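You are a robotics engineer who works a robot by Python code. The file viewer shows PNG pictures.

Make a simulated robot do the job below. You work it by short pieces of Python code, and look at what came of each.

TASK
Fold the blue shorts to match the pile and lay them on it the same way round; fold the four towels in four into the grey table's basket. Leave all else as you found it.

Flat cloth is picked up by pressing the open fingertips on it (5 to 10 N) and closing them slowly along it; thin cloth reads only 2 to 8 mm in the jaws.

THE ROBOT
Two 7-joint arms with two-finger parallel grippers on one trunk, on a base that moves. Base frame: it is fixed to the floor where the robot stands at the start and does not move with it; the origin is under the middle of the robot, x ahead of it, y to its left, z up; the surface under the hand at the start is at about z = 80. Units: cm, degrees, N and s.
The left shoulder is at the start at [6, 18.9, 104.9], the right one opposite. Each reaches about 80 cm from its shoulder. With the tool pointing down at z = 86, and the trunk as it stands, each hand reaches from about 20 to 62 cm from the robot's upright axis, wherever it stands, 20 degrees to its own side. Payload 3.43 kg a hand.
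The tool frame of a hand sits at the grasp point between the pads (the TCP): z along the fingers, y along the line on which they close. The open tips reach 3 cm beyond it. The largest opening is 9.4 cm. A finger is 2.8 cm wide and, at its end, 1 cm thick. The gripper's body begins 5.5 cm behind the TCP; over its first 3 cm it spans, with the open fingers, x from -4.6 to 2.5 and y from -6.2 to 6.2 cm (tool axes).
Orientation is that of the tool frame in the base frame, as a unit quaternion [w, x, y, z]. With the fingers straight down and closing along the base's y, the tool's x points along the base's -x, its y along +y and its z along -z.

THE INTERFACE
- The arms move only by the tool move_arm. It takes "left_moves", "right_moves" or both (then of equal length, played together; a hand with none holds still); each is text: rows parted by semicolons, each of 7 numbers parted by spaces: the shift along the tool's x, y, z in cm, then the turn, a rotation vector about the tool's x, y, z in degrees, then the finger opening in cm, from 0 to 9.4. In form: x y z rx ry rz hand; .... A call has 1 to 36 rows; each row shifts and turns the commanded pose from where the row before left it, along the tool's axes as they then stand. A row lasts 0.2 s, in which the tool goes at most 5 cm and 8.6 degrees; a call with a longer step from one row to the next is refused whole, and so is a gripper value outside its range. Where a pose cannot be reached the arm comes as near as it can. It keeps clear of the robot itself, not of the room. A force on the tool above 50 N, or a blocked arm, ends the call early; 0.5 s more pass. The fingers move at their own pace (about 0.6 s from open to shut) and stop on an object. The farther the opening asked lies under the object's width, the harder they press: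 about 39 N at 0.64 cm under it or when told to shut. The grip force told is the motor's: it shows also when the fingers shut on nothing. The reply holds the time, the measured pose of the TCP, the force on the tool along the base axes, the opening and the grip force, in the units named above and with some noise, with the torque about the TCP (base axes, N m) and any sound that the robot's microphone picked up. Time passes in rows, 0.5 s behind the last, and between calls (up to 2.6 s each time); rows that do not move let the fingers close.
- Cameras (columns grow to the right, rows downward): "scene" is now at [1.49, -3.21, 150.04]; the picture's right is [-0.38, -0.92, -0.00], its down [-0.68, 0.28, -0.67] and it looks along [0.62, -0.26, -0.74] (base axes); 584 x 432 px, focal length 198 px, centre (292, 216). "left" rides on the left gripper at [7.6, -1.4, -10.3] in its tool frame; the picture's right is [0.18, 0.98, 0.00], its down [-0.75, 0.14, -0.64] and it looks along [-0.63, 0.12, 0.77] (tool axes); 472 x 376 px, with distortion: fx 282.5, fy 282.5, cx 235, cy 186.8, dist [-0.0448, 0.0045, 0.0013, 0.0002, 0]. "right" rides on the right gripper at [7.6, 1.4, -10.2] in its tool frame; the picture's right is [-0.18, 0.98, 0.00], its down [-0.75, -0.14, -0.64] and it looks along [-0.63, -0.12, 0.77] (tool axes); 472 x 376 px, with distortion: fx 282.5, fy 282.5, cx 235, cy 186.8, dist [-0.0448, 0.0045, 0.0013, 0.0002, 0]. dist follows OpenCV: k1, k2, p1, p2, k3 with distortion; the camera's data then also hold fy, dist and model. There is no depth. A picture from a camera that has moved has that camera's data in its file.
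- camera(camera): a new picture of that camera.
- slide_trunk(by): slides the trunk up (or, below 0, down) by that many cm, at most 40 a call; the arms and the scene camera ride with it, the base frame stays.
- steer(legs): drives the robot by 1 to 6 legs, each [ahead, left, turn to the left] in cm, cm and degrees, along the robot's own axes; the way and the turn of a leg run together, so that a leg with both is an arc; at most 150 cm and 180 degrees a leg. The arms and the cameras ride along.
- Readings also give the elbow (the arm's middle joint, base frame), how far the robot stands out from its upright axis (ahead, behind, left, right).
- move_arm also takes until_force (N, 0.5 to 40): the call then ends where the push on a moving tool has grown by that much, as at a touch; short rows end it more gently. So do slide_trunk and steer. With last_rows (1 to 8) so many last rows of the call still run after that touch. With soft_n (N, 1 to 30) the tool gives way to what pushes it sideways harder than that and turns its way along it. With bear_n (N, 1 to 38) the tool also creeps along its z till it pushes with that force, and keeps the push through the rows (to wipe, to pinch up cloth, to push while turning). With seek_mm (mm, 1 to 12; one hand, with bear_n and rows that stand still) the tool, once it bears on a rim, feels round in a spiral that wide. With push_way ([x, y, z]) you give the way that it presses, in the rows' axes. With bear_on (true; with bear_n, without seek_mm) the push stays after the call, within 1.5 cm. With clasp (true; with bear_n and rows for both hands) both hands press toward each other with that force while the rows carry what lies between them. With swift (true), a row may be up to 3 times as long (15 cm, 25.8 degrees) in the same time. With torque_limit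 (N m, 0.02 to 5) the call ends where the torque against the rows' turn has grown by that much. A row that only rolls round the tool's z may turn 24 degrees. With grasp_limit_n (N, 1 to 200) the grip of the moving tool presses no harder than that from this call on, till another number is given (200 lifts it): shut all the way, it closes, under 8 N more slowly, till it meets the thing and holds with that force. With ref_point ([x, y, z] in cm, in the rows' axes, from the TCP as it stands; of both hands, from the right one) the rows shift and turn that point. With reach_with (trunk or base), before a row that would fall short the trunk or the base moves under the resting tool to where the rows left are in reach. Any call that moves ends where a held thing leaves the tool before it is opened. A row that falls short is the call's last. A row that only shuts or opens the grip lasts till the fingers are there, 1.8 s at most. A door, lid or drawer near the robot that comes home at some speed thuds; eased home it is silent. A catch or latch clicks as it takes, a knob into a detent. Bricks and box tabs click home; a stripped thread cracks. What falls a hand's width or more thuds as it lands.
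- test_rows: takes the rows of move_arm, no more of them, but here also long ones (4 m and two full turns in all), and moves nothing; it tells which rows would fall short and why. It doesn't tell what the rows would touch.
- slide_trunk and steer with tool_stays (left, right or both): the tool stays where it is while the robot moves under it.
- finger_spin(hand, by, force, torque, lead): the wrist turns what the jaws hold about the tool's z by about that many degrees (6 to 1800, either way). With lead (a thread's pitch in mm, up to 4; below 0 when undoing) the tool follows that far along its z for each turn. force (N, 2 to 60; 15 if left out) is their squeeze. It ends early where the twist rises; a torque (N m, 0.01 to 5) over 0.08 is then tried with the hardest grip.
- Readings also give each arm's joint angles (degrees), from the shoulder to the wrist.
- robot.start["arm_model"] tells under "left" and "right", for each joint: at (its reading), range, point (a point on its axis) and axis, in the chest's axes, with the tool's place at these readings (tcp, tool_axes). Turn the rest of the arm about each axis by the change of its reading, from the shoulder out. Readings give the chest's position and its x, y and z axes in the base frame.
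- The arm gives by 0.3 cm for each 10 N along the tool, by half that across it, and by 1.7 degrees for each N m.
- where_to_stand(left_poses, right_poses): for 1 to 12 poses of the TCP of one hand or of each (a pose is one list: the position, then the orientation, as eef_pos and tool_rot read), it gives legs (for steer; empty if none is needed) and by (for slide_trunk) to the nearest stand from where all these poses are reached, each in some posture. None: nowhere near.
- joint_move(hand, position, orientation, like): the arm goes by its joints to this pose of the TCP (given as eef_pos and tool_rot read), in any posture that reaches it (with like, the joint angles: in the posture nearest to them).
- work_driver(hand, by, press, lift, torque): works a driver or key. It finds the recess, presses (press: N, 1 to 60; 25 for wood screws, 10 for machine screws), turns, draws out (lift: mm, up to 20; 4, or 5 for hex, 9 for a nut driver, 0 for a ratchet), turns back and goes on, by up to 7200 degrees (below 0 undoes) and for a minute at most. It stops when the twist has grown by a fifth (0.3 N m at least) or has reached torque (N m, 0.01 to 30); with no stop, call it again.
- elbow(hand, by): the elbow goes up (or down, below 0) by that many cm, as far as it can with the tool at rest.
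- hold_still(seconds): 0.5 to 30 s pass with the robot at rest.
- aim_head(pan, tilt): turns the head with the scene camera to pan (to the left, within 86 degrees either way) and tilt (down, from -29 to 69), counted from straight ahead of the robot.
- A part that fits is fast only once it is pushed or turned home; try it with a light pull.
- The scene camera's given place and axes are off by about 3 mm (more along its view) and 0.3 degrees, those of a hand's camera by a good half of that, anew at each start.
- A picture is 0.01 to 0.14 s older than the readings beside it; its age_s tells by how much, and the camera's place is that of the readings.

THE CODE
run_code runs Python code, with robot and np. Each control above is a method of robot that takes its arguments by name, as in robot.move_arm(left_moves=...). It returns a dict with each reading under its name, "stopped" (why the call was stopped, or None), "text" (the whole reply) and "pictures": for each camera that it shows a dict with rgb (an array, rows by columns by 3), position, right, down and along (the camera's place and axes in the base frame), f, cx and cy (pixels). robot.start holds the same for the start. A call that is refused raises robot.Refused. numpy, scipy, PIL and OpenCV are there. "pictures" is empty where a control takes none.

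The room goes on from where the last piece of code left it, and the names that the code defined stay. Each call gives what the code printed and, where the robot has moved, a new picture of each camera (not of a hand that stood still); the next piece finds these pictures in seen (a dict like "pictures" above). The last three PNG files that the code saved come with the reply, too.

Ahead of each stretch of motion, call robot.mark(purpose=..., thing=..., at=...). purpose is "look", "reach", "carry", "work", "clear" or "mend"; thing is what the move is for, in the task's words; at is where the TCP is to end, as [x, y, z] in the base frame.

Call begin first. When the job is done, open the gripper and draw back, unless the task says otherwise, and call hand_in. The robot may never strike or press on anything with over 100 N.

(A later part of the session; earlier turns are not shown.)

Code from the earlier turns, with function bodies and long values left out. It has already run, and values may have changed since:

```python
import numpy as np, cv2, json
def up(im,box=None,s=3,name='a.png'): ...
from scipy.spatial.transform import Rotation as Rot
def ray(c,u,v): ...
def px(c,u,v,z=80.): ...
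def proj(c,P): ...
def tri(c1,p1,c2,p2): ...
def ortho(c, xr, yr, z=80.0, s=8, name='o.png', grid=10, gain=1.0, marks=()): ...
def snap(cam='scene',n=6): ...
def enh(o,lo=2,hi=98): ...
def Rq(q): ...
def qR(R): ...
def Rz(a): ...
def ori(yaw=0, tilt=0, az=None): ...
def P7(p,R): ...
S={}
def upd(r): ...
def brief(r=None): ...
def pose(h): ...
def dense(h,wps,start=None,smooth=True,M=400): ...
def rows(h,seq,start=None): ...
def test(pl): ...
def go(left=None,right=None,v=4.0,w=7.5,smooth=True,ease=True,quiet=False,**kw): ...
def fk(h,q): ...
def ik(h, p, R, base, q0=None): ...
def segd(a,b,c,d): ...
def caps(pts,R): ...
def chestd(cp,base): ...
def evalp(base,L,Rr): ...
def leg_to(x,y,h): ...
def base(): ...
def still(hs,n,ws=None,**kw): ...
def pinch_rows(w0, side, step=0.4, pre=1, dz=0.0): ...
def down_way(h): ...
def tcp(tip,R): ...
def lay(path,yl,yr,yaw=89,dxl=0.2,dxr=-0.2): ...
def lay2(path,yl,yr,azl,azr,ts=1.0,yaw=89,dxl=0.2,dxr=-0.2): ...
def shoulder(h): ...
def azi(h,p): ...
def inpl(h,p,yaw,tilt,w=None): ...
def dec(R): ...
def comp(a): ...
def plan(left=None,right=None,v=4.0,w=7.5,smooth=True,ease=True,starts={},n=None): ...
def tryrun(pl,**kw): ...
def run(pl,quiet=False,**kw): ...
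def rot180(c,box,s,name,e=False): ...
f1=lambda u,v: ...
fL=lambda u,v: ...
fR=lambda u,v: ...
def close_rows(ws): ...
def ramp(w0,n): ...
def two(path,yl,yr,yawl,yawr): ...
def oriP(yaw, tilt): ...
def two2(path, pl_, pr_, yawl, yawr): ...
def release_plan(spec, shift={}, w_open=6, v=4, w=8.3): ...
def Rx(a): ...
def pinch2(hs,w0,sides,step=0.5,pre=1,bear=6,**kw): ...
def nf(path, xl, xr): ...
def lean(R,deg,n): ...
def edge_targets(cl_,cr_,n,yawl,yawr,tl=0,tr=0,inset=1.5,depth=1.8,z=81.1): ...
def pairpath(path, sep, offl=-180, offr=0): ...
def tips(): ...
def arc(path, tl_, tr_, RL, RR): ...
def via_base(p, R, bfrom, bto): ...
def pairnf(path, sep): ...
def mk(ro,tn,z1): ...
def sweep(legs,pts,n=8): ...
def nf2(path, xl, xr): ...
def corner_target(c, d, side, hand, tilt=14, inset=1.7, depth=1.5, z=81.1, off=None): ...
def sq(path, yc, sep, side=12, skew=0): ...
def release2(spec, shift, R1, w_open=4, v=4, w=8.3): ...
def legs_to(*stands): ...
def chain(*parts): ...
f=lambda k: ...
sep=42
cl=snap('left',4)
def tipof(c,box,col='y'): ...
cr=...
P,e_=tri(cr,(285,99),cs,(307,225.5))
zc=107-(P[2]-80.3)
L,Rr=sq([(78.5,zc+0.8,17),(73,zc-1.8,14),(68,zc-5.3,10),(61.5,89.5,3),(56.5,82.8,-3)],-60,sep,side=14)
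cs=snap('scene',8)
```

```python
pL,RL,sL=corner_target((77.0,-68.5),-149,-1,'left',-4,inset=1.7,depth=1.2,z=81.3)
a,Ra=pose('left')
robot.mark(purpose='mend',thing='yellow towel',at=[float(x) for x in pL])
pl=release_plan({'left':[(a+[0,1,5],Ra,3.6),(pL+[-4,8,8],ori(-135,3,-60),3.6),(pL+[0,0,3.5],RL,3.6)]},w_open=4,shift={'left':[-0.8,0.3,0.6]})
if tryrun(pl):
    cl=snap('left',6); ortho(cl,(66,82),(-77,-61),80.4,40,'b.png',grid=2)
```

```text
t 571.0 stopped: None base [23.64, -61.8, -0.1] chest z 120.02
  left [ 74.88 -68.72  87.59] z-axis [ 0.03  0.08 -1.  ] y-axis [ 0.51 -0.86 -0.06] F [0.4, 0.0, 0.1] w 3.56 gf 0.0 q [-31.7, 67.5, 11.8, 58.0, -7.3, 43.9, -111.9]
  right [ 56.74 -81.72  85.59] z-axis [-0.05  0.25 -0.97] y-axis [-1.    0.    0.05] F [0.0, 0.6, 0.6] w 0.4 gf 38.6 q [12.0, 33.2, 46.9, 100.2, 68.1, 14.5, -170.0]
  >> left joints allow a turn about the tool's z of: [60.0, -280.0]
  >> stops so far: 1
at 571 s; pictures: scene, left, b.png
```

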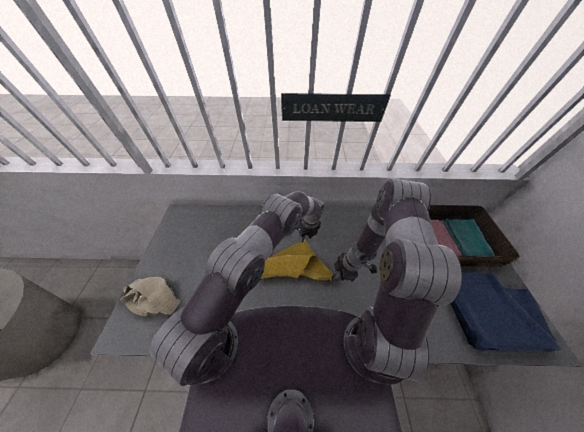

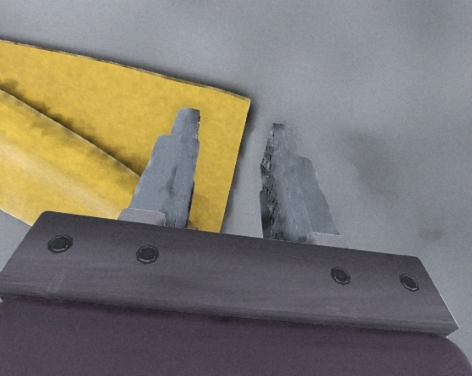

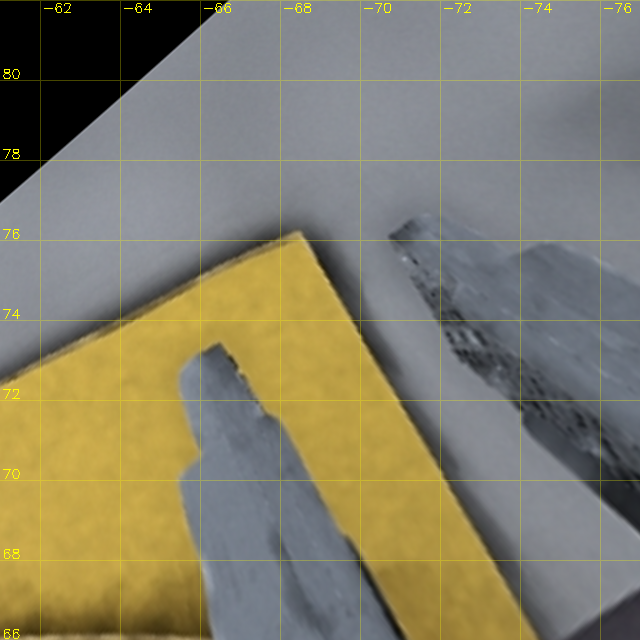

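```python
pL,RL,sL=corner_target((76.2,-68.5),-150,-1,'left',-4,inset=1.6,depth=1.2,z=81.2)
if tryrun(plan(left=[(pL,RL,3.6)],v=2.5),quiet=True):
    r=pinch2(['left'],3.6,[sL],pre=5,bear=7)
if 0.15<S['left_grip_width']<0.8:
    sep=26.4; yc=-62
    def mix(x,y,z,d,sep,t,side,yl=None,yr=None):
        u=np.array([np.cos(np.radians(d)),np.sin(np.radians(d)),0])*sep/2; c_=np.array([x,y,z])
        A=lean(oriP(d-180 if yl is None else yl,side[0]),t,(1,0)); B=lean(oriP(d if yr is None else yr,side[1]),t,(1,0))
        return (tcp(c_+u,A),A),(tcp(c_-u,B),B)
    w1=mix(67.5,-72,89,42,24.5,2,(0,14),yr=82); w2=mix(73,-67,103,68,26,12,(8,14),yr=82)
    L,Rr=sq([(81,115,24,1,-63),(86,122,30,0,yc)],yc,sep,side=12)
    pl=plan(left=[w1[0],w2[0]]+L,right=[w1[1],w2[1]]+Rr,v=4)
    robot.mark(purpose='mend',thing='yellow towel',at=[float(x) for x in Rr[-1][0]])
    tryrun(pl)
```

```text
t 574.6 stopped: None base [23.65, -61.8, -0.1] chest z 120.02
  left [ 73.5  -67.25  83.71] z-axis [ 0.04  0.08 -1.  ] y-axis [ 0.5  -0.86 -0.05] F [1.3, -1.8, 5.4] w 0.65 gf 3.7 q [-31.1, 68.8, 15.2, 59.8, -8.6, 36.9, -111.9]
  right [ 56.73 -81.72  85.6 ] z-axis [-0.05  0.25 -0.97] y-axis [-1.    0.    0.05] F [0.0, 0.7, 0.4] w 0.4 gf 39.0 q [12.0, 33.3, 46.8, 100.2, 68.1, 14.5, -169.9]
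  >> left joints allow a turn about the tool's z of: [60.0, -280.0]
  >> stops so far: 1
t 578.1 stopped: None base [23.64, -61.8, -0.1] chest z 119.44
  left [ 84.71 -47.94 124.3 ] z-axis [ 0.48 -0.21 -0.85] y-axis [0.87 0.   0.49] F [1.7, -3.5, -0.6] w 0.43 gf 38.8 q [-0.7, 27.0, 0.6, 78.4, 16.4, 45.7, -100.8]
  right [ 84.42 -75.51 124.67] z-axis [ 0.48  0.21 -0.85] y-axis [-0.87  0.   -0.49] F [0.5, 4.0, 0.0] w 0.4 gf 39.1 q [-1.5, 27.3, -1.6, 80.3, 15.9, 45.0, -100.1]
  >> left joints allow a turn about the tool's z of: [70.0, -270.0]
  >> right joints allow a turn about the tool's z of: [270.0, -70.0]
  >> stops so far: 1
at 578 s; pictures: scene, right, left
```

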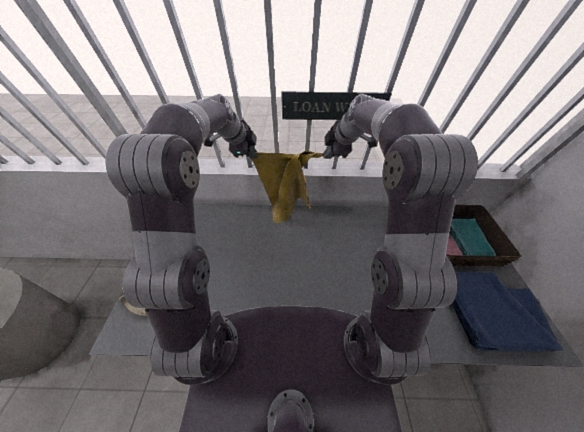

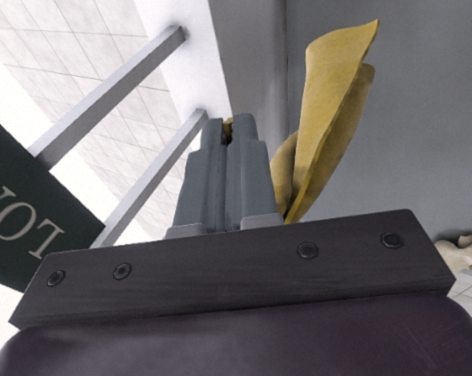

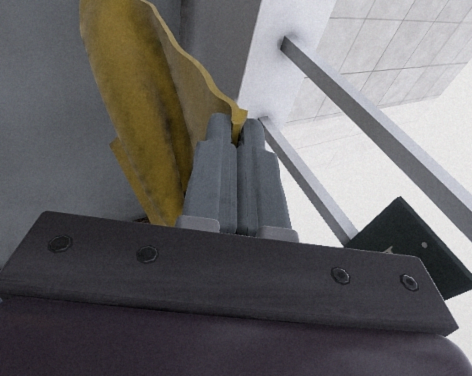

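```python
cs=snap('scene',10); up(enh(cs['rgb'][135:235,240:345]),None,10,'a.png')
cl=snap('left',6); cr=snap('right',6); up(enh(cl['rgb'][0:235,60:290]),None,4,'b.png'); up(enh(cr['rgb'][0:235,180:400]),None,4,'c.png')
```

```text
at 582 s; pictures: a.png, b.png, c.png
```

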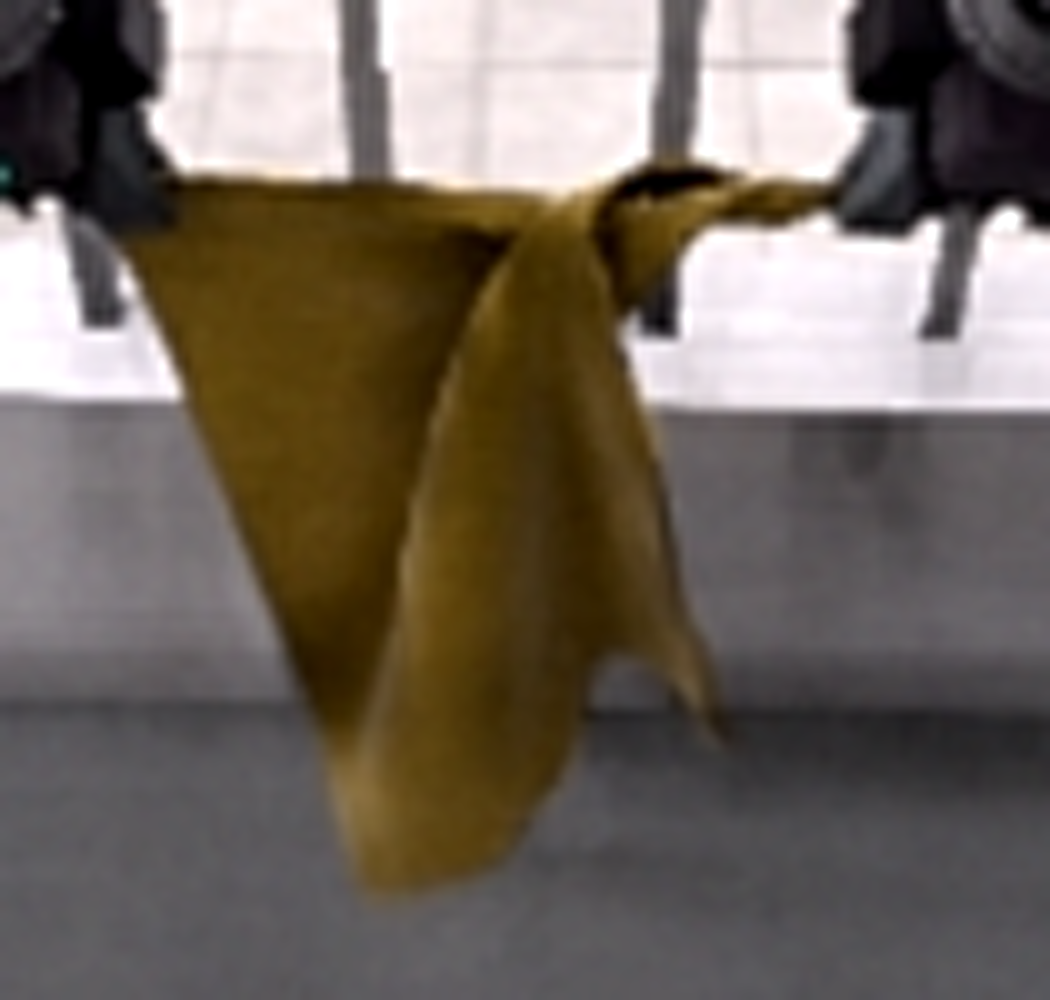

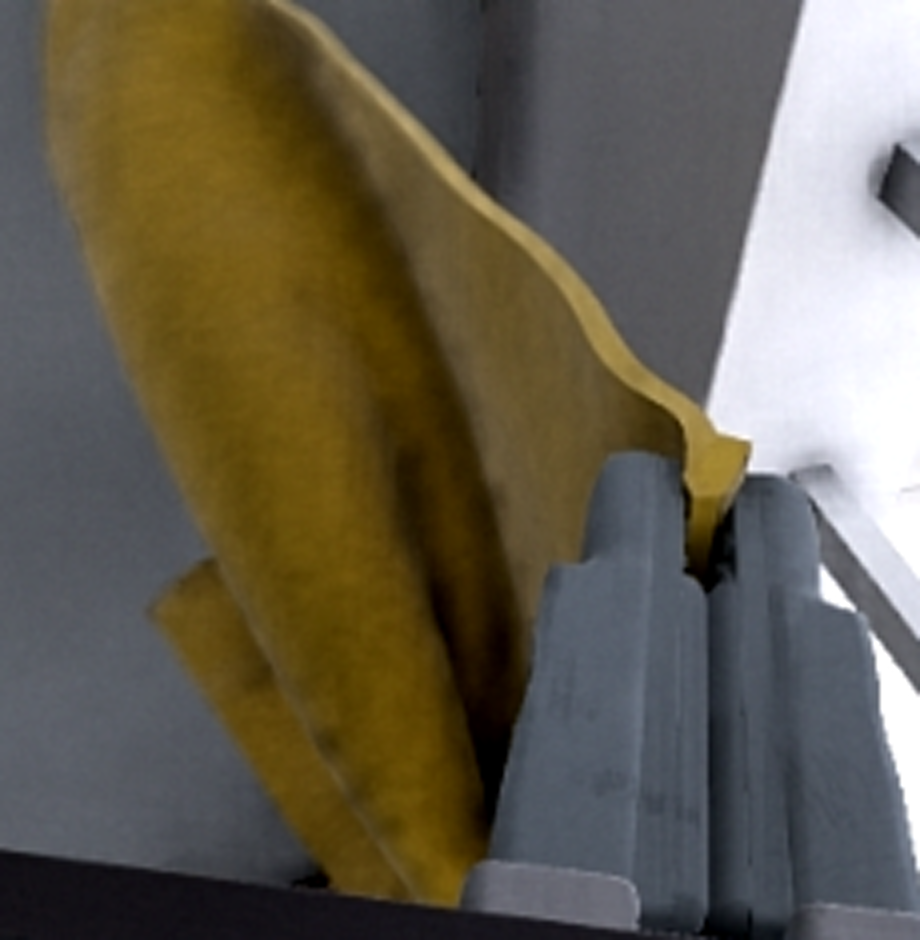

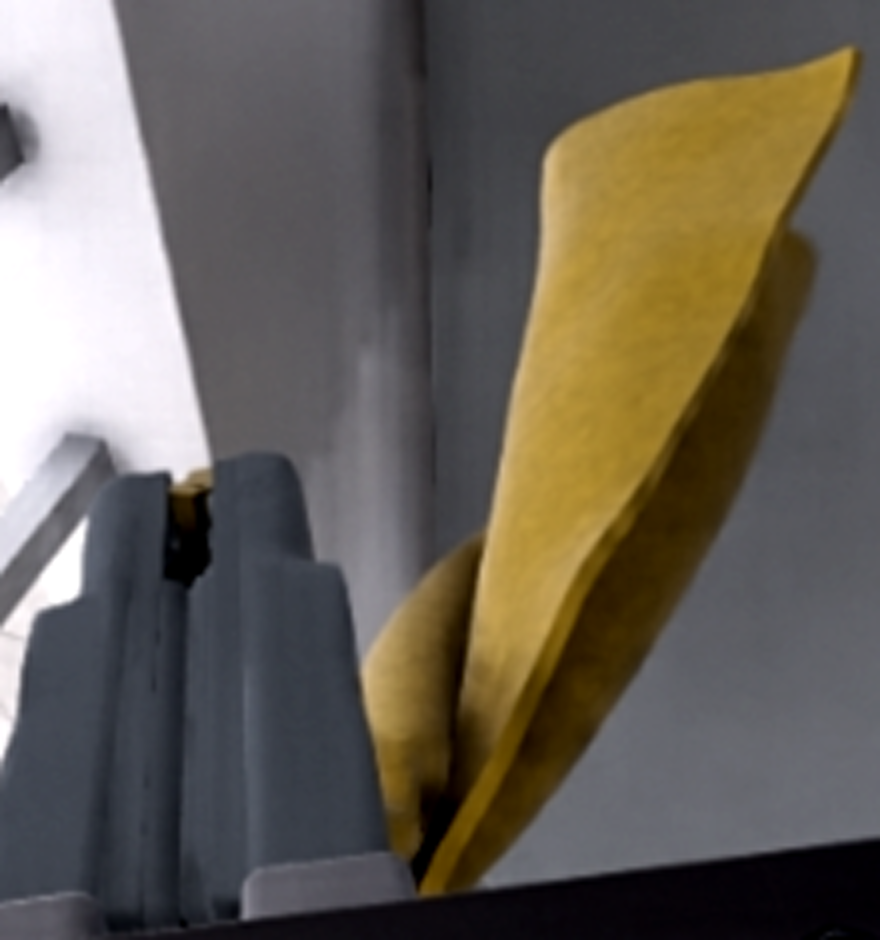

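```python
RLh=lean(oriP(-128,6),22,(1,-0.2)); tL=np.array([78,-54,124.])
RRc=oriP(48,62); tR=np.array([70,-63,103.5]); print(np.linalg.norm(tL-tR))
Rm=lean(oriP(70,35),12,(1,0)); Lm=lean(oriP(-108,10),26,(1,-0.1))
pl=plan(left=[(tcp([82,-51,123],Lm),Lm),(tcp(tL,RLh),RLh)],right=[(tcp([78,-71,112],Rm),Rm),(tcp(tR,RRc),RRc)],v=3.5)
pl['left']+=[pl['left'][-1]]*5
p,R,_=pl['right'][-1]
pl['right']+=[(p,R,3),(p-0.5*R[:,2],R,5),(p-2.5*R[:,2]+[0,0,-0.5],R,5),(p-5*R[:,2]+[0,0,-1.5],R,5),(p-6*R[:,2]+[0,0,-2],R,5)]
print(np.round(ik('right',p,R,base(),q0=np.array([-20,40,10,80,80,35,-120.]))[0]),test(pl))
print([round(float(np.linalg.norm(l[0]+3*l[1][:,2]-r_[0]-3*r_[1][:,2])),1) for l,r_ in zip(pl['left'],pl['right'])])
```

```text
23.77498685593748
[  -5.   10.   48.  112.  132.   55. -172.] left hand would fall short: row 9 (row 9: joint 6 at its end (1 is at the shoulder); short by 0.6 cm and 2.0 degrees; the last pose is in reach with the trunk moved by 5.0 cm; with reach_with the robot looks for a place from which the rows are in reach)
[26.0, 25.1, 24.3, 23.6, 23.2, 23.0, 22.9, 23.0, 23.4, 23.8, 23.8, 23.8, 24.4, 25.6, 26.2]
at 585 s; pictures: scene
```

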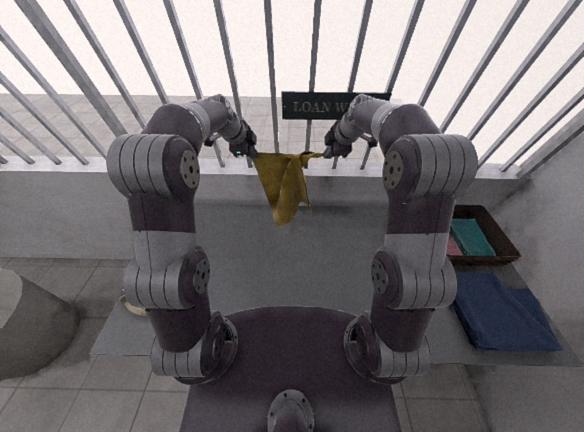

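```python
for tipp in [(84,-59,97),(84,-59,101),(78,-62,102)]:
  for yaw in (25,35,45,55):
    out=[]
    for ln in (50,62,75):
        R=oriP(yaw,ln); best=None
        for q0 in ([-20,40,10,80,80,35,-120.],[-20,60,-10,100,-30,-30,10.]):
            q,e,_=ik('right',tcp(tipp,R),R,base(),q0=np.array(q0)); out.append((np.round(q[3:]).astype(int).tolist(),round(e,1)))
    print(tipp,yaw,out)
```

```text
(84, -59, 97) 25 [([55, 164, 13, -167], np.float64(0.0)), ([110, -7, -30, 3], np.float64(0.0)), ([32, 164, 23, -168], np.float64(0.4)), ([113, -6, -51, 1], np.float64(0.0)), ([32, 164, 43, -170], np.float64(1.4)), ([111, -5, -71, 0], np.float64(0.0))]
(84, -59, 97) 35 [([79, 143, 24, -158], np.float64(0.0)), ([109, -30, -30, 14], np.float64(0.0)), ([88, 154, 45, -171], np.float64(0.0)), ([111, -24, -50, 6], np.float64(0.0)), ([58, 155, 55, -170], np.float64(0.0)), ([109, -22, -70, 2], np.float64(0.0))]
(84, -59, 97) 45 [([80, 120, 29, -146], np.float64(0.0)), ([106, -52, -32, 25], np.float64(0.0)), ([83, 135, 46, -163], np.float64(0.0)), ([108, -42, -49, 12], np.float64(0.0)), ([51, 135, 55, -161], np.float64(0.0)), ([105, -39, -68, 6], np.float64(0.0))]
(84, -59, 97) 55 [([80, 102, 34, -138], np.float64(0.0)), ([101, -73, -35, 36], np.float64(0.0)), ([80, 116, 48, -155], np.float64(0.0)), ([102, -60, -50, 20], np.float64(0.0)), ([28, 114, 55, -145], np.float64(0.0)), ([100, -55, -66, 13], np.float64(0.0))]
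(84, -59, 101) 25 [([69, 164, 13, -167], np.float64(0.0)), ([113, -9, -25, 5], np.float64(0.0)), ([37, 164, 19, -167], np.float64(0.2)), ([116, -6, -46, 2], np.float64(0.0)), ([39, 164, 40, -170], np.float64(1.3)), ([115, -5, -68, 1], np.float64(0.0))]
(84, -59, 101) 35 [([78, 134, 20, -148], np.float64(0.0)), ([111, -34, -26, 19], np.float64(0.0)), ([91, 153, 42, -169], np.float64(0.0)), ([114, -25, -46, 8], np.float64(0.0)), ([71, 155, 55, -170], np.float64(0.0)), ([113, -22, -67, 4], np.float64(0.0))]
(84, -59, 101) 45 [([84, 114, 27, -139], np.float64(0.0)), ([108, -58, -29, 32], np.float64(0.0)), ([87, 132, 43, -159], np.float64(0.0)), ([111, -44, -47, 16], np.float64(0.0)), ([63, 135, 55, -161], np.float64(0.0)), ([110, -39, -65, 8], np.float64(0.0))]
(84, -59, 101) 55 [([84, 97, 34, -132], np.float64(0.0)), ([103, -79, -34, 43], np.float64(0.0)), ([83, 114, 46, -150], np.float64(0.0)), ([105, -63, -48, 25], np.float64(0.0)), ([40, 114, 55, -145], np.float64(0.0)), ([104, -56, -65, 15], np.float64(0.0))]
(78, -62, 102) 25 [([77, 164, 17, -168], np.float64(0.0)), ([128, -8, -34, 3], np.float64(0.0)), ([63, 164, 28, -169], np.float64(0.4)), ([130, -7, -57, 1], np.float64(0.0)), ([64, 164, 51, -172], np.float64(1.3)), ([128, -7, -79, 0], np.float64(0.0))]
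(78, -62, 102) 35 [([98, 144, 28, -161], np.float64(0.0)), ([126, -29, -34, 11], np.float64(0.0)), ([100, 153, 48, -172], np.float64(0.0)), ([128, -25, -56, 3], np.float64(0.0)), ([67, 151, 55, -169], np.float64(0.0)), ([126, -24, -77, -1], np.float64(0.0))]
(78, -62, 102) 45 [([96, 122, 32, -151], np.float64(0.0)), ([123, -50, -36, 20], np.float64(0.0)), ([100, 134, 50, -166], np.float64(0.0)), ([125, -42, -54, 8], np.float64(0.0)), ([56, 130, 55, -158], np.float64(0.0)), ([123, -41, -74, 1], np.float64(0.0))]
(78, -62, 102) 55 [([96, 105, 37, -145], np.float64(0.0)), ([119, -70, -38, 28], np.float64(0.0)), ([96, 116, 51, -160], np.float64(0.0)), ([120, -60, -54, 14], np.float64(0.0)), ([44, 112, 55, -146], np.float64(1.0)), ([118, -57, -71, 6], np.float64(0.0))]
at 585 s; pictures: none, as the robot has not moved
```

```python
import inspect
print(brief() if callable(brief) else '')
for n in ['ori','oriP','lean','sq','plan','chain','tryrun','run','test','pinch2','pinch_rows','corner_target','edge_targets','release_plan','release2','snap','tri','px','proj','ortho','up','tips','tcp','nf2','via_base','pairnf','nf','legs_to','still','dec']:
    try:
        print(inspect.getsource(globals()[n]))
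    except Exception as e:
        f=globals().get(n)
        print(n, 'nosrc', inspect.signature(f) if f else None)
```

```text
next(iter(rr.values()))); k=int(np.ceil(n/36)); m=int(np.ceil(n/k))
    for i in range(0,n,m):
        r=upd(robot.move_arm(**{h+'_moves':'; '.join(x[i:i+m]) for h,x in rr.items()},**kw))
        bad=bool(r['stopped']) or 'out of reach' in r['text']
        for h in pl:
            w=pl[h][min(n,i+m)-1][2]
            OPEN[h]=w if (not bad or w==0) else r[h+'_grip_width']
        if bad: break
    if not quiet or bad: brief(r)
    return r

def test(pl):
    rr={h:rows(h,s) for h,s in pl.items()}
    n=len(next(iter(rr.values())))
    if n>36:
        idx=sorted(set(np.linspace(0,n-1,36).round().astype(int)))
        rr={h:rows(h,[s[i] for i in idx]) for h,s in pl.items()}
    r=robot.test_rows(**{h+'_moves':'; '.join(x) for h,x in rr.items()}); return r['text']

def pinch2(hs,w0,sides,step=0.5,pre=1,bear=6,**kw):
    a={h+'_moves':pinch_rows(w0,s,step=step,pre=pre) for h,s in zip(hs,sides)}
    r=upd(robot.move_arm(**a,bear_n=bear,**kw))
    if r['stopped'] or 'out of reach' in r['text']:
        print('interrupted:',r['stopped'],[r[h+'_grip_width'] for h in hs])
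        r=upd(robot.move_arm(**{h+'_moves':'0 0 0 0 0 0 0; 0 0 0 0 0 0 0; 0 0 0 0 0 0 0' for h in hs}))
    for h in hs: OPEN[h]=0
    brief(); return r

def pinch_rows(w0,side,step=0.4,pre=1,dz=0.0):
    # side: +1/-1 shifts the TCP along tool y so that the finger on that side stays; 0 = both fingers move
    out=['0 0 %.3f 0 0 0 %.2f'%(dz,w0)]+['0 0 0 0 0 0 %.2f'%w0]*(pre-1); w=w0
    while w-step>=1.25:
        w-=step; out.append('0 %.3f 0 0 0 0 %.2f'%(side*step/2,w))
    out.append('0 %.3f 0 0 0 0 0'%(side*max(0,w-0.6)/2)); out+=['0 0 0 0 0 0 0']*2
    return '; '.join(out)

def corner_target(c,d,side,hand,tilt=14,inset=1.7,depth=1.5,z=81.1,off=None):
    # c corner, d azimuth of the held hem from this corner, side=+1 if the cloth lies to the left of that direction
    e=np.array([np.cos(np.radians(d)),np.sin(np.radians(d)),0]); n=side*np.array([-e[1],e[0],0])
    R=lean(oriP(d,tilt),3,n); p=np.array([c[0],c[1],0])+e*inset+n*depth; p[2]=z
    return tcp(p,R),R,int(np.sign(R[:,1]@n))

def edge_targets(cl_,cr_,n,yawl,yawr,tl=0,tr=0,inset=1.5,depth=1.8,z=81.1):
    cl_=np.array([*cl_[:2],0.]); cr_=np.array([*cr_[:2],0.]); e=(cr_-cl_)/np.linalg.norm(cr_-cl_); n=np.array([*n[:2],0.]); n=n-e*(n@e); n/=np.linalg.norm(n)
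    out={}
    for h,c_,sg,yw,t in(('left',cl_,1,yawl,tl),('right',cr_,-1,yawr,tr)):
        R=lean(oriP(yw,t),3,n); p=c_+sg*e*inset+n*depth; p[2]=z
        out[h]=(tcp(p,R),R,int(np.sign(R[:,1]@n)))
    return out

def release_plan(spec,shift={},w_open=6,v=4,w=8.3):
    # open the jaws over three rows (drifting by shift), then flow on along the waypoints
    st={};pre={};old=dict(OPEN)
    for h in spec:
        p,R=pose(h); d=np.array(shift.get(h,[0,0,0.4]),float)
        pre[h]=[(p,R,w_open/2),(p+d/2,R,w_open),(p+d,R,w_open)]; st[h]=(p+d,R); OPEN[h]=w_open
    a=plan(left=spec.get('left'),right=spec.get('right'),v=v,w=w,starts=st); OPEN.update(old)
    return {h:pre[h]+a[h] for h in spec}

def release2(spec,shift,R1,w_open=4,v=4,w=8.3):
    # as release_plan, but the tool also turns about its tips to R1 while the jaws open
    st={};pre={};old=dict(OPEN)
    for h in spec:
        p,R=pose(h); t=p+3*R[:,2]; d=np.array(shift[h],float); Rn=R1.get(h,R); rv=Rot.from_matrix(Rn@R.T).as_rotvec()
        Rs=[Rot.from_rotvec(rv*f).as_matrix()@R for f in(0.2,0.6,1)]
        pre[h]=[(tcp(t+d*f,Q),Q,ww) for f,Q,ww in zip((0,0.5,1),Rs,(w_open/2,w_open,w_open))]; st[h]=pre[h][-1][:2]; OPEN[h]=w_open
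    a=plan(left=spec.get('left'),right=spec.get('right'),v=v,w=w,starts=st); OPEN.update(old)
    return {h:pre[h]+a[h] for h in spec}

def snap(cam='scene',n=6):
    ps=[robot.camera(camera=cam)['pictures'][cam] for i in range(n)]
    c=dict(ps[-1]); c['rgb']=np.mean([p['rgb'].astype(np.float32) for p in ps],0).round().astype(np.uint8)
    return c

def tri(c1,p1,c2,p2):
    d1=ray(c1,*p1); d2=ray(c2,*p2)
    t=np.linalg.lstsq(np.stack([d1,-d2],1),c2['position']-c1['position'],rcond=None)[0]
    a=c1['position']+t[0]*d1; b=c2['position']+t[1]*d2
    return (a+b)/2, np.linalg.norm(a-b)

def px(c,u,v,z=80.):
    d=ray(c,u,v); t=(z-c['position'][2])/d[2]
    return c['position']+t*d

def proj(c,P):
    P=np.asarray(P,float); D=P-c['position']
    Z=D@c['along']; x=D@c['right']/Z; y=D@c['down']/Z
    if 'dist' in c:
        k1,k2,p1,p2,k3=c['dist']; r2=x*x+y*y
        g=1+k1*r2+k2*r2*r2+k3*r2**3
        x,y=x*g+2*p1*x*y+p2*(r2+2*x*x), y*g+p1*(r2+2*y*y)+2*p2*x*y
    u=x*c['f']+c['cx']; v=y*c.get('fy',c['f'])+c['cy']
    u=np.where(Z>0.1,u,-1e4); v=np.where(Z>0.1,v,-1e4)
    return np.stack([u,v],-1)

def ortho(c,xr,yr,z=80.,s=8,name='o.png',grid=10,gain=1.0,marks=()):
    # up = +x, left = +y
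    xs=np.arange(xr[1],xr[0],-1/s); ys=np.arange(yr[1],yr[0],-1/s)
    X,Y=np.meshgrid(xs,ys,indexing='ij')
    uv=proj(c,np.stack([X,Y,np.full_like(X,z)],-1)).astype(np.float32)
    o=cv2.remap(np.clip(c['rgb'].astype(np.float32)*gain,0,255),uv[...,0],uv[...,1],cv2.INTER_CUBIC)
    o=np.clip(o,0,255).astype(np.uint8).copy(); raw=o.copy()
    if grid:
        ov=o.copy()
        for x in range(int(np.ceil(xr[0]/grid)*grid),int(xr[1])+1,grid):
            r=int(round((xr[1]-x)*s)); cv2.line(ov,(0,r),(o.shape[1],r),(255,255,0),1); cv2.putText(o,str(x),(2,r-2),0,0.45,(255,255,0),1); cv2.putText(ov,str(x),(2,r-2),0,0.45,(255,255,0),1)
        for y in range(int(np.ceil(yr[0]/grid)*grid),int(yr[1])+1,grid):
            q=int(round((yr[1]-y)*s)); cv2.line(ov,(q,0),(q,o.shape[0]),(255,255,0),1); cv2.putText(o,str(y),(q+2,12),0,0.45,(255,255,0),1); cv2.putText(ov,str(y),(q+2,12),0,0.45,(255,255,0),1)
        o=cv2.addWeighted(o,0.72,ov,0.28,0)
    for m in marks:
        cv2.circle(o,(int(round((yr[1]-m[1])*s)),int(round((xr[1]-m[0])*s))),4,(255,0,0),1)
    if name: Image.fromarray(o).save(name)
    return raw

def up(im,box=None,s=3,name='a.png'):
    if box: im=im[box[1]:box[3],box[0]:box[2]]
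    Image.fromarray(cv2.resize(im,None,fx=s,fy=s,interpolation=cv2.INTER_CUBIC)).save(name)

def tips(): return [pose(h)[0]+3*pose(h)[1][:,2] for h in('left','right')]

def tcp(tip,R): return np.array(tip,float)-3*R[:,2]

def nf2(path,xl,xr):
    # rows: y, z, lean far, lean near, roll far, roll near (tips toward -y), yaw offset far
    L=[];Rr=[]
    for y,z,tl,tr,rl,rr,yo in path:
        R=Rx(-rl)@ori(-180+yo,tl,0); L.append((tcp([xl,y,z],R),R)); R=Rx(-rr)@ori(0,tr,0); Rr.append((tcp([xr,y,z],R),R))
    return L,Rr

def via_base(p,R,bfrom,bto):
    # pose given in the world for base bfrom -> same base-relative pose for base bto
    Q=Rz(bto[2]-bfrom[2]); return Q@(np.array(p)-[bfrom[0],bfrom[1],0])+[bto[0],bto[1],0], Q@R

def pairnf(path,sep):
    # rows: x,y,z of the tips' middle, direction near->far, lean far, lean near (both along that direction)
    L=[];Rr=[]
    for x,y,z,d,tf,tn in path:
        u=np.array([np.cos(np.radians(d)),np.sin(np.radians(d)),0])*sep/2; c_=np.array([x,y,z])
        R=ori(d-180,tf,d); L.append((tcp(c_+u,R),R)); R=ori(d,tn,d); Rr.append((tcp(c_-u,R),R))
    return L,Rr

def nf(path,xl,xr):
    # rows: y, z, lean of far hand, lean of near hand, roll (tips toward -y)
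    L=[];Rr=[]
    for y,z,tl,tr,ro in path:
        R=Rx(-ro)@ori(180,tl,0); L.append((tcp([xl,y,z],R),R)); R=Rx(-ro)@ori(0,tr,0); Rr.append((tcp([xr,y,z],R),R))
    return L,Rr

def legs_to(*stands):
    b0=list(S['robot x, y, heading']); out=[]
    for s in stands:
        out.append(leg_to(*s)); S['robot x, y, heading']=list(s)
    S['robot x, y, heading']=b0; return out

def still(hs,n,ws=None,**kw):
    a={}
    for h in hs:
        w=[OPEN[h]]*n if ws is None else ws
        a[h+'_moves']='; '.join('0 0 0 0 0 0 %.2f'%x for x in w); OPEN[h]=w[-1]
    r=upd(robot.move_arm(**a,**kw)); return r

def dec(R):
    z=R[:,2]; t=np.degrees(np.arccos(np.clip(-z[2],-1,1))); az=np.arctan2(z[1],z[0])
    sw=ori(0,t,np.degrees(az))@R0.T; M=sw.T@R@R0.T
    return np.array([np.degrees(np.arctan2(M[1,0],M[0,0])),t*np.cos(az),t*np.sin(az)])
at 585 s; pictures: none, as the robot has not moved
```

```python
brief()
cs=snap('scene',6); cl=snap('left',4); cr=snap('right',4)
up(cs['rgb'],None,2,'a.png'); up(cl['rgb'],None,2,'b.png'); up(cr['rgb'],None,2,'c.png')
```

```text
t 578.1 stopped: None base [23.64, -61.8, -0.1] chest z 119.44
  left [ 84.71 -47.94 124.3 ] z-axis [ 0.48 -0.21 -0.85] y-axis [0.87 0.   0.49] F [1.7, -3.5, -0.6] w 0.43 gf 38.8 q [-0.7, 27.0, 0.6, 78.4, 16.4, 45.7, -100.8]
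  right [ 84.42 -75.51 124.67] z-axis [ 0.48  0.21 -0.85] y-axis [-0.87  0.   -0.49] F [0.5, 4.0, 0.0] w 0.4 gf 39.1 q [-1.5, 27.3, -1.6, 80.3, 15.9, 45.0, -100.1]
  >> left joints allow a turn about the tool's z of: [70.0, -270.0]
  >> right joints allow a turn about the tool's z of: [270.0, -70.0]
  >> stops so far: 1
at 585 s; pictures: a.png, b.png, c.png
```

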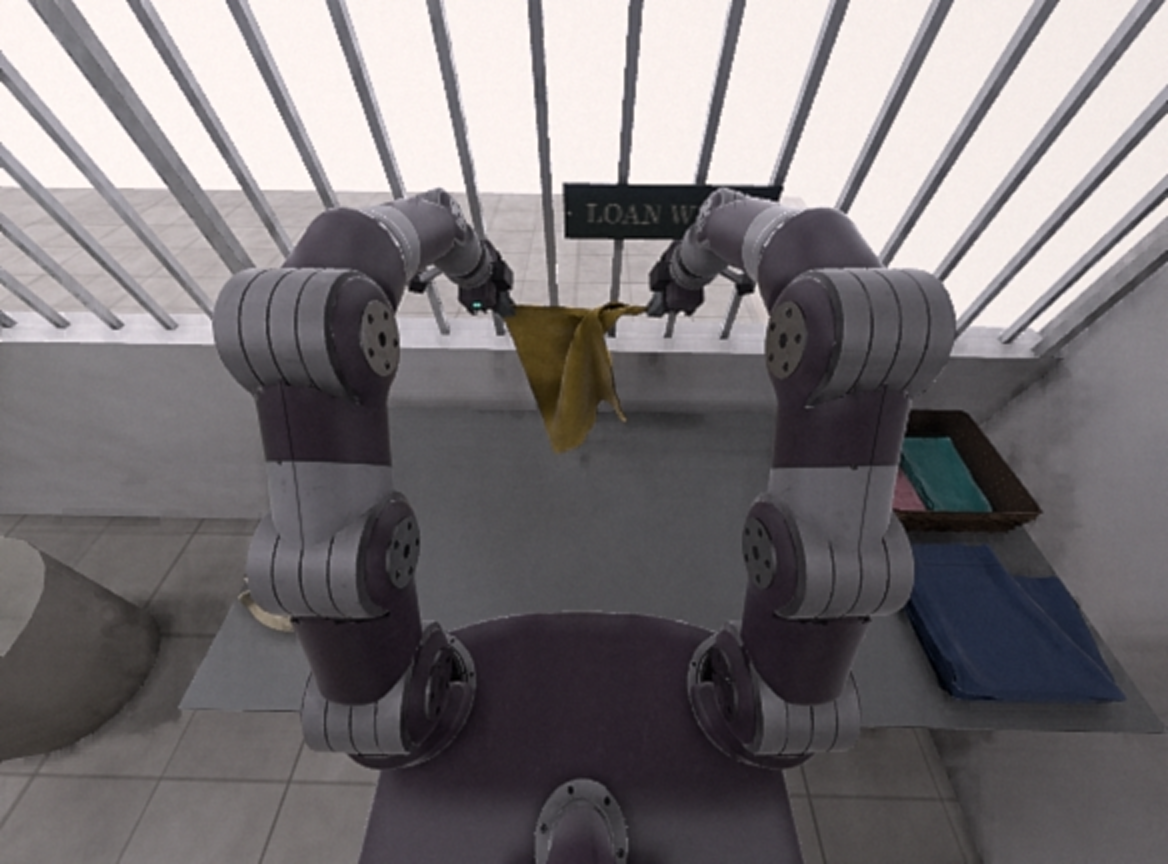

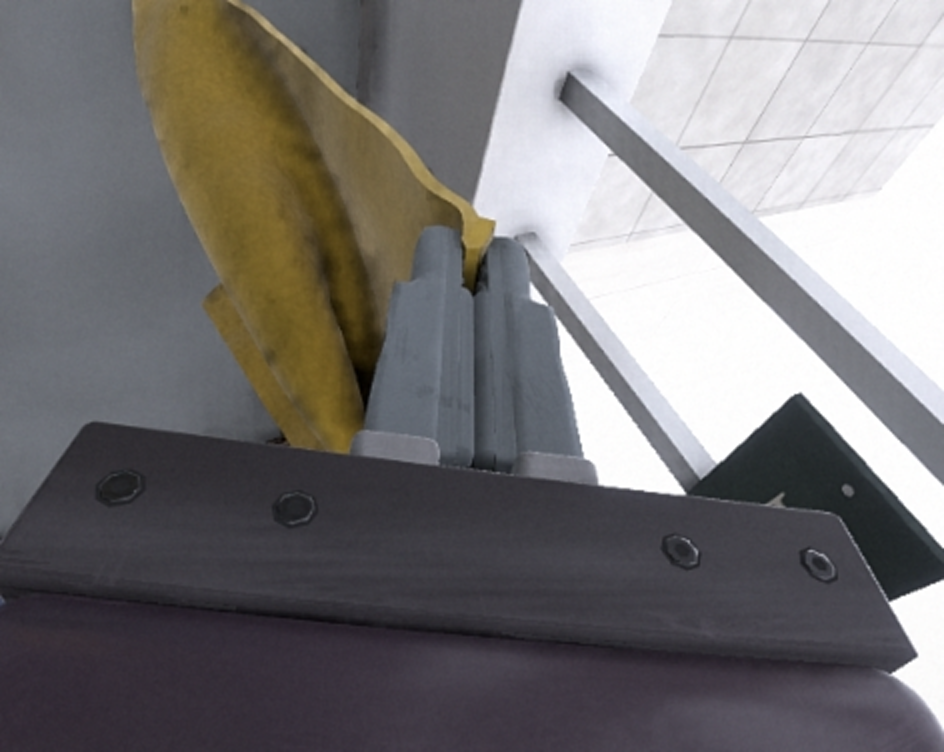

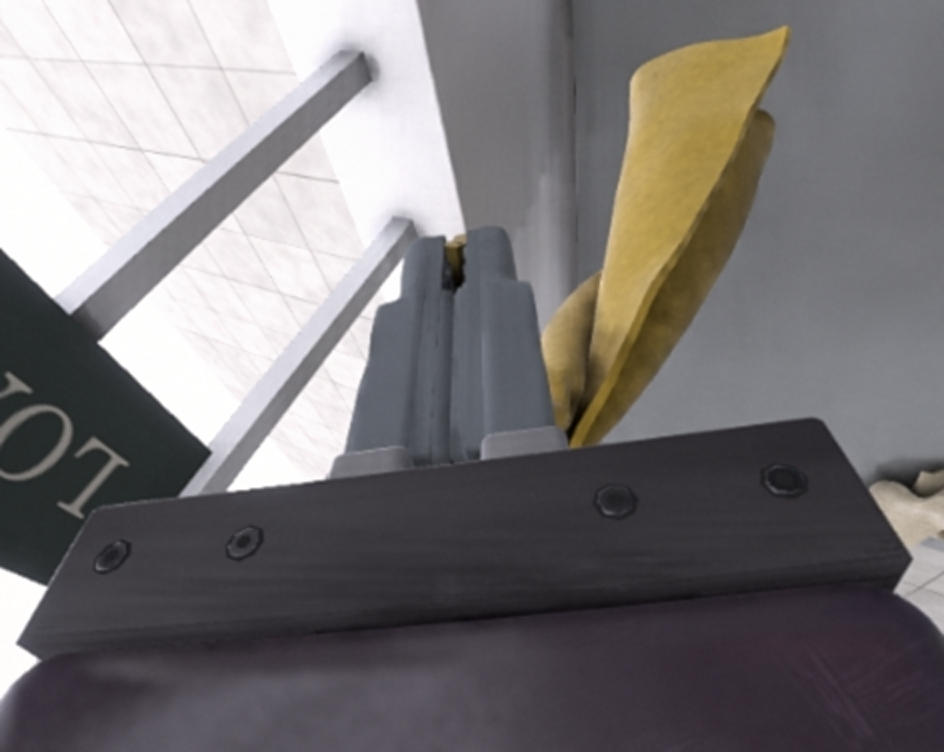

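```python
print([l for l in S['text'].split('\n') if l.startswith('trunk')])
print(tips())
RL=pose('left')[1]; RR0=pose('right')[1]
RR1=oriP(58,52)
tl0,tr0=tips()
Lw=[];Rw=[]
for f in (0.33,0.66,1.0):
    tl=tl0+f*(np.array([85.,-53,125])-tl0)
    a=np.radians(64*f); tr=tl+25.3*np.array([-0.07*f,-np.cos(a),-np.sin(a)])
    Rr_=(Rot.from_rotvec(Rot.from_matrix(RR1@RR0.T).as_rotvec()*f)*Rot.from_matrix(RR0)).as_matrix()
    Lw.append((tcp(tl,RL),RL,0)); Rw.append((tcp(tr,Rr_),Rr_,0))
    print(tl,tr, ik('left',*Lw[-1][:2],base(),np.array(S['left_joint angles']))[:2], ik('right',*Rw[-1][:2],base(),np.array(S['right_joint angles']))[:2])
pl=plan(left=Lw,right=Rw,v=3.2,w=6)
print(len(pl['left']),test(pl))
```

```text
['trunk travel left (down, up): [-77.1, 21.9]']
[array([ 86.13958242, -48.56732693, 121.73821253]), array([ 85.87340123, -74.89049083, 122.11973859])]
[ 85.76352022 -50.03010904 122.81460239] [ 85.17909022 -73.63065277 113.69844445] (array([-2.80790256e+00,  2.68913044e+01, -7.44836883e-02,  7.76666662e+01,
        1.45258522e+01,  4.68461406e+01, -9.73906915e+01]), np.float64(0.00012045199682121847)) (array([   2.19492164,   29.83683985,    6.3382379 ,   85.37949616,
         39.52955106,   38.17693456, -111.62738644]), np.float64(0.0009298575330125403))
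[ 85.38745802 -51.49289115 123.89099226] [ 84.21859802 -70.22337845 106.88338086] (array([ -4.72749415,  26.4449736 ,  -0.76901208,  77.07873858,
        12.9380149 ,  48.08265167, -94.37398502]), np.float64(0.00022165258791455555)) (array([   2.58644741,   31.63440958,   18.41775477,   84.1856488 ,
         64.8818289 ,   37.59382729, -124.15505262]), np.float64(0.0020407523565746607))
[ 85. -53. 125.] [ 83.229      -64.09079001 102.26051063] (array([ -6.72784896,  26.16729553,  -1.51530997,  76.21259849,
        11.32326658,  49.51912466, -91.30163849]), np.float64(0.00032465555608166496)) (array([  -1.2280274 ,   34.28602545,   29.46917642,   80.29731878,
         88.77626974,   41.39956087, -131.73229571]), np.float64(0.0027250319164366637))
10 every row is in reach
at 585 s; pictures: scene
```

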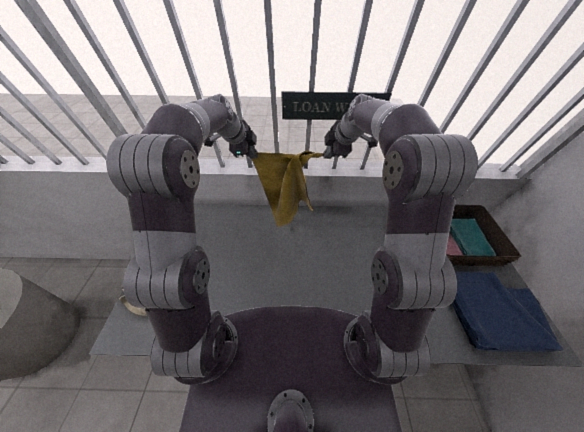

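```python
robot.mark(purpose='mend',thing='yellow towel (twisted hem)',at=[float(x) for x in pl['right'][-1][0]])
run(pl)
cs=snap('scene',6); cl=snap('left',4); cr=snap('right',4)
up(cs['rgb'],(212,110,372,260),6,'a.png'); up(cl['rgb'],None,2,'b.png'); up(cr['rgb'],None,2,'c.png')
```

```text
t 587.8 stopped: None base [23.64, -61.8, -0.1] chest z 119.44
  left [ 83.71 -52.4  127.29] z-axis [ 0.48 -0.2  -0.85] y-axis [ 0.87 -0.    0.49] F [0.8, -2.2, -4.3] w 0.43 gf 39.5 q [-6.7, 25.6, -1.2, 76.8, 11.2, 48.7, -91.5]
  right [ 82.28 -66.24 104.17] z-axis [ 0.42  0.67 -0.61] y-axis [-0.85  0.53 -0.01] F [1.1, 3.6, 4.9] w 0.37 gf 38.9 q [-1.2, 37.2, 22.9, 84.9, 90.5, 41.3, -134.2]
  >> left joints allow a turn about the tool's z of: [80.0, -260.0]
  >> right joints allow a turn about the tool's z of: [310.0, -40.0]
  >> stops so far: 1
at 588 s; pictures: scene, right, left, a.png, b.png, c.png
```

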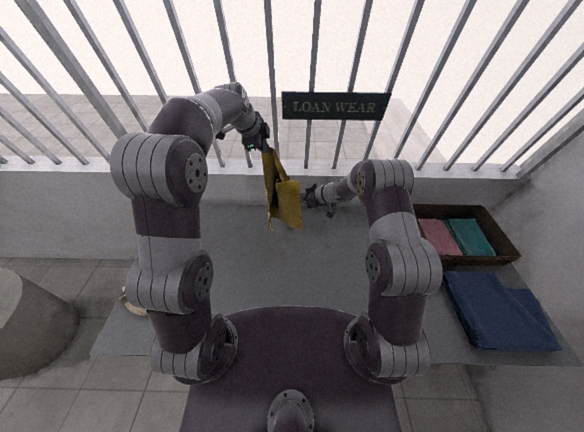

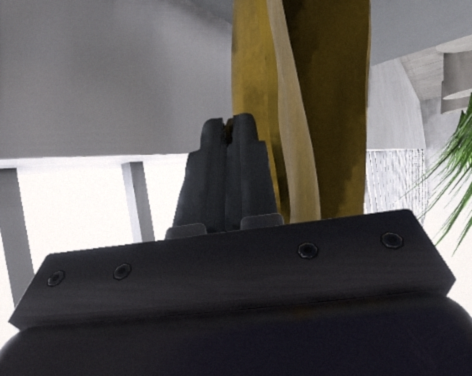

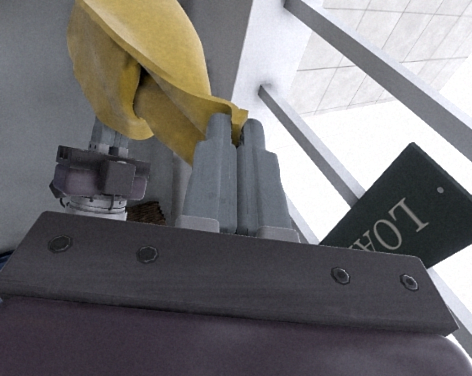

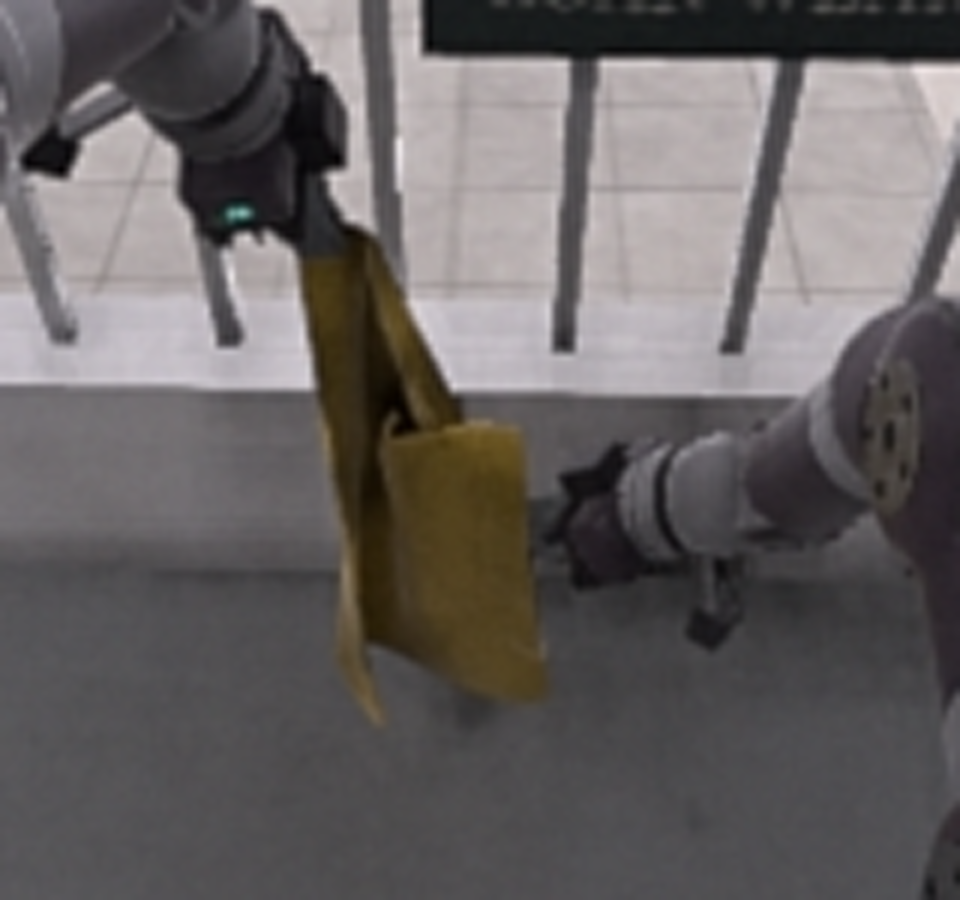

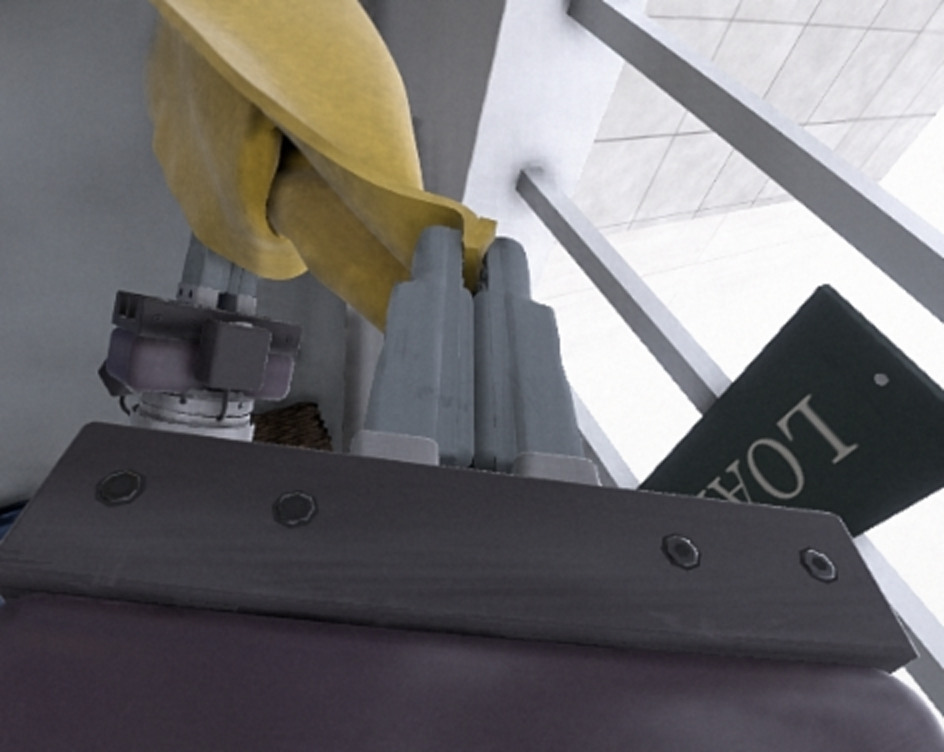

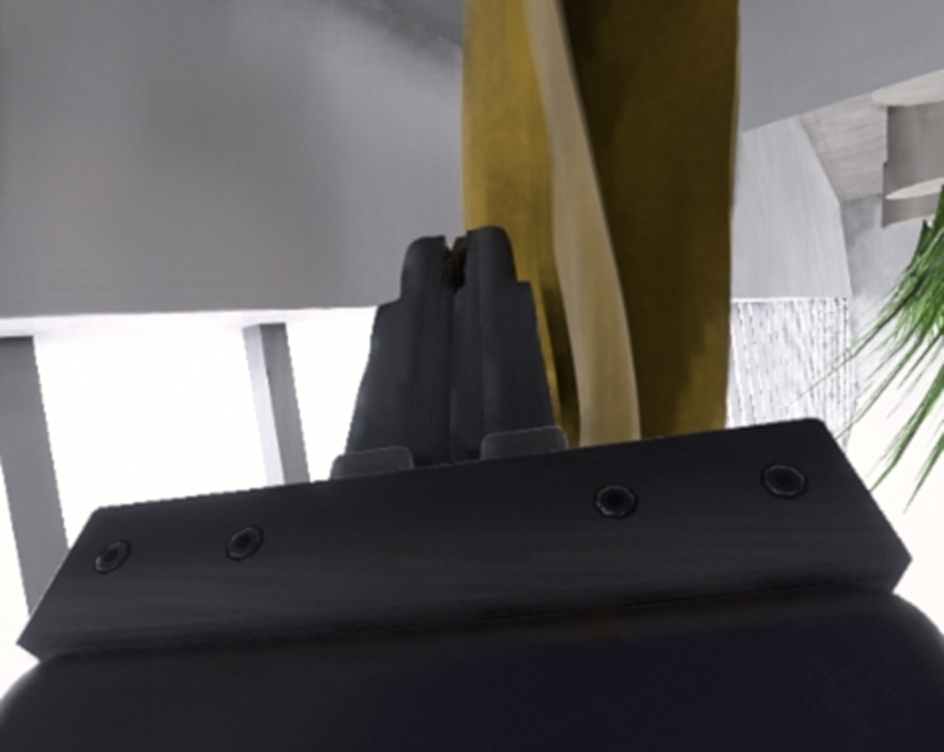

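```python
p,R=pose('right')
tgt=p-8*R[:,2]+np.array([0,-1.5,-3.0])
pl=release_plan({'right':[(tgt,R,6)]},shift={'right':-0.8*R[:,2]},w_open=5,v=3.5)
pl['right']+= [pl['right'][-1]]*5
robot.mark(purpose='mend',thing='yellow towel (let twisted corner unwind)',at=[float(x) for x in tgt])
tryrun(pl)
cs=snap('scene',4); cl=snap('left',3); cr=snap('right',3)
up(cs['rgb'],(212,110,372,260),6,'a.png'); up(cl['rgb'],None,2,'b.png'); up(cr['rgb'],None,2,'c.png')
```

```text
t 591.5 stopped: None base [23.64, -61.8, -0.1] chest z 119.44
  left [ 83.61 -52.4  127.39] z-axis [ 0.48 -0.21 -0.85] y-axis [0.87 0.   0.49] F [1.0, -1.1, -0.3] w 0.43 gf 39.3 q [-6.6, 25.5, -1.2, 76.9, 11.4, 48.8, -91.6]
  right [ 78.81 -73.04 105.83] z-axis [ 0.42  0.67 -0.61] y-axis [-0.85  0.53 -0.01] F [1.1, 2.1, 0.8] w 5.89 gf 0.0 q [8.3, 29.8, 25.5, 92.0, 85.0, 46.4, -137.6]
  >> right joints allow a turn about the tool's z of: [310.0, -40.0]
  >> stops so far: 1
at 592 s; pictures: scene, right, a.png, b.png, c.png
```

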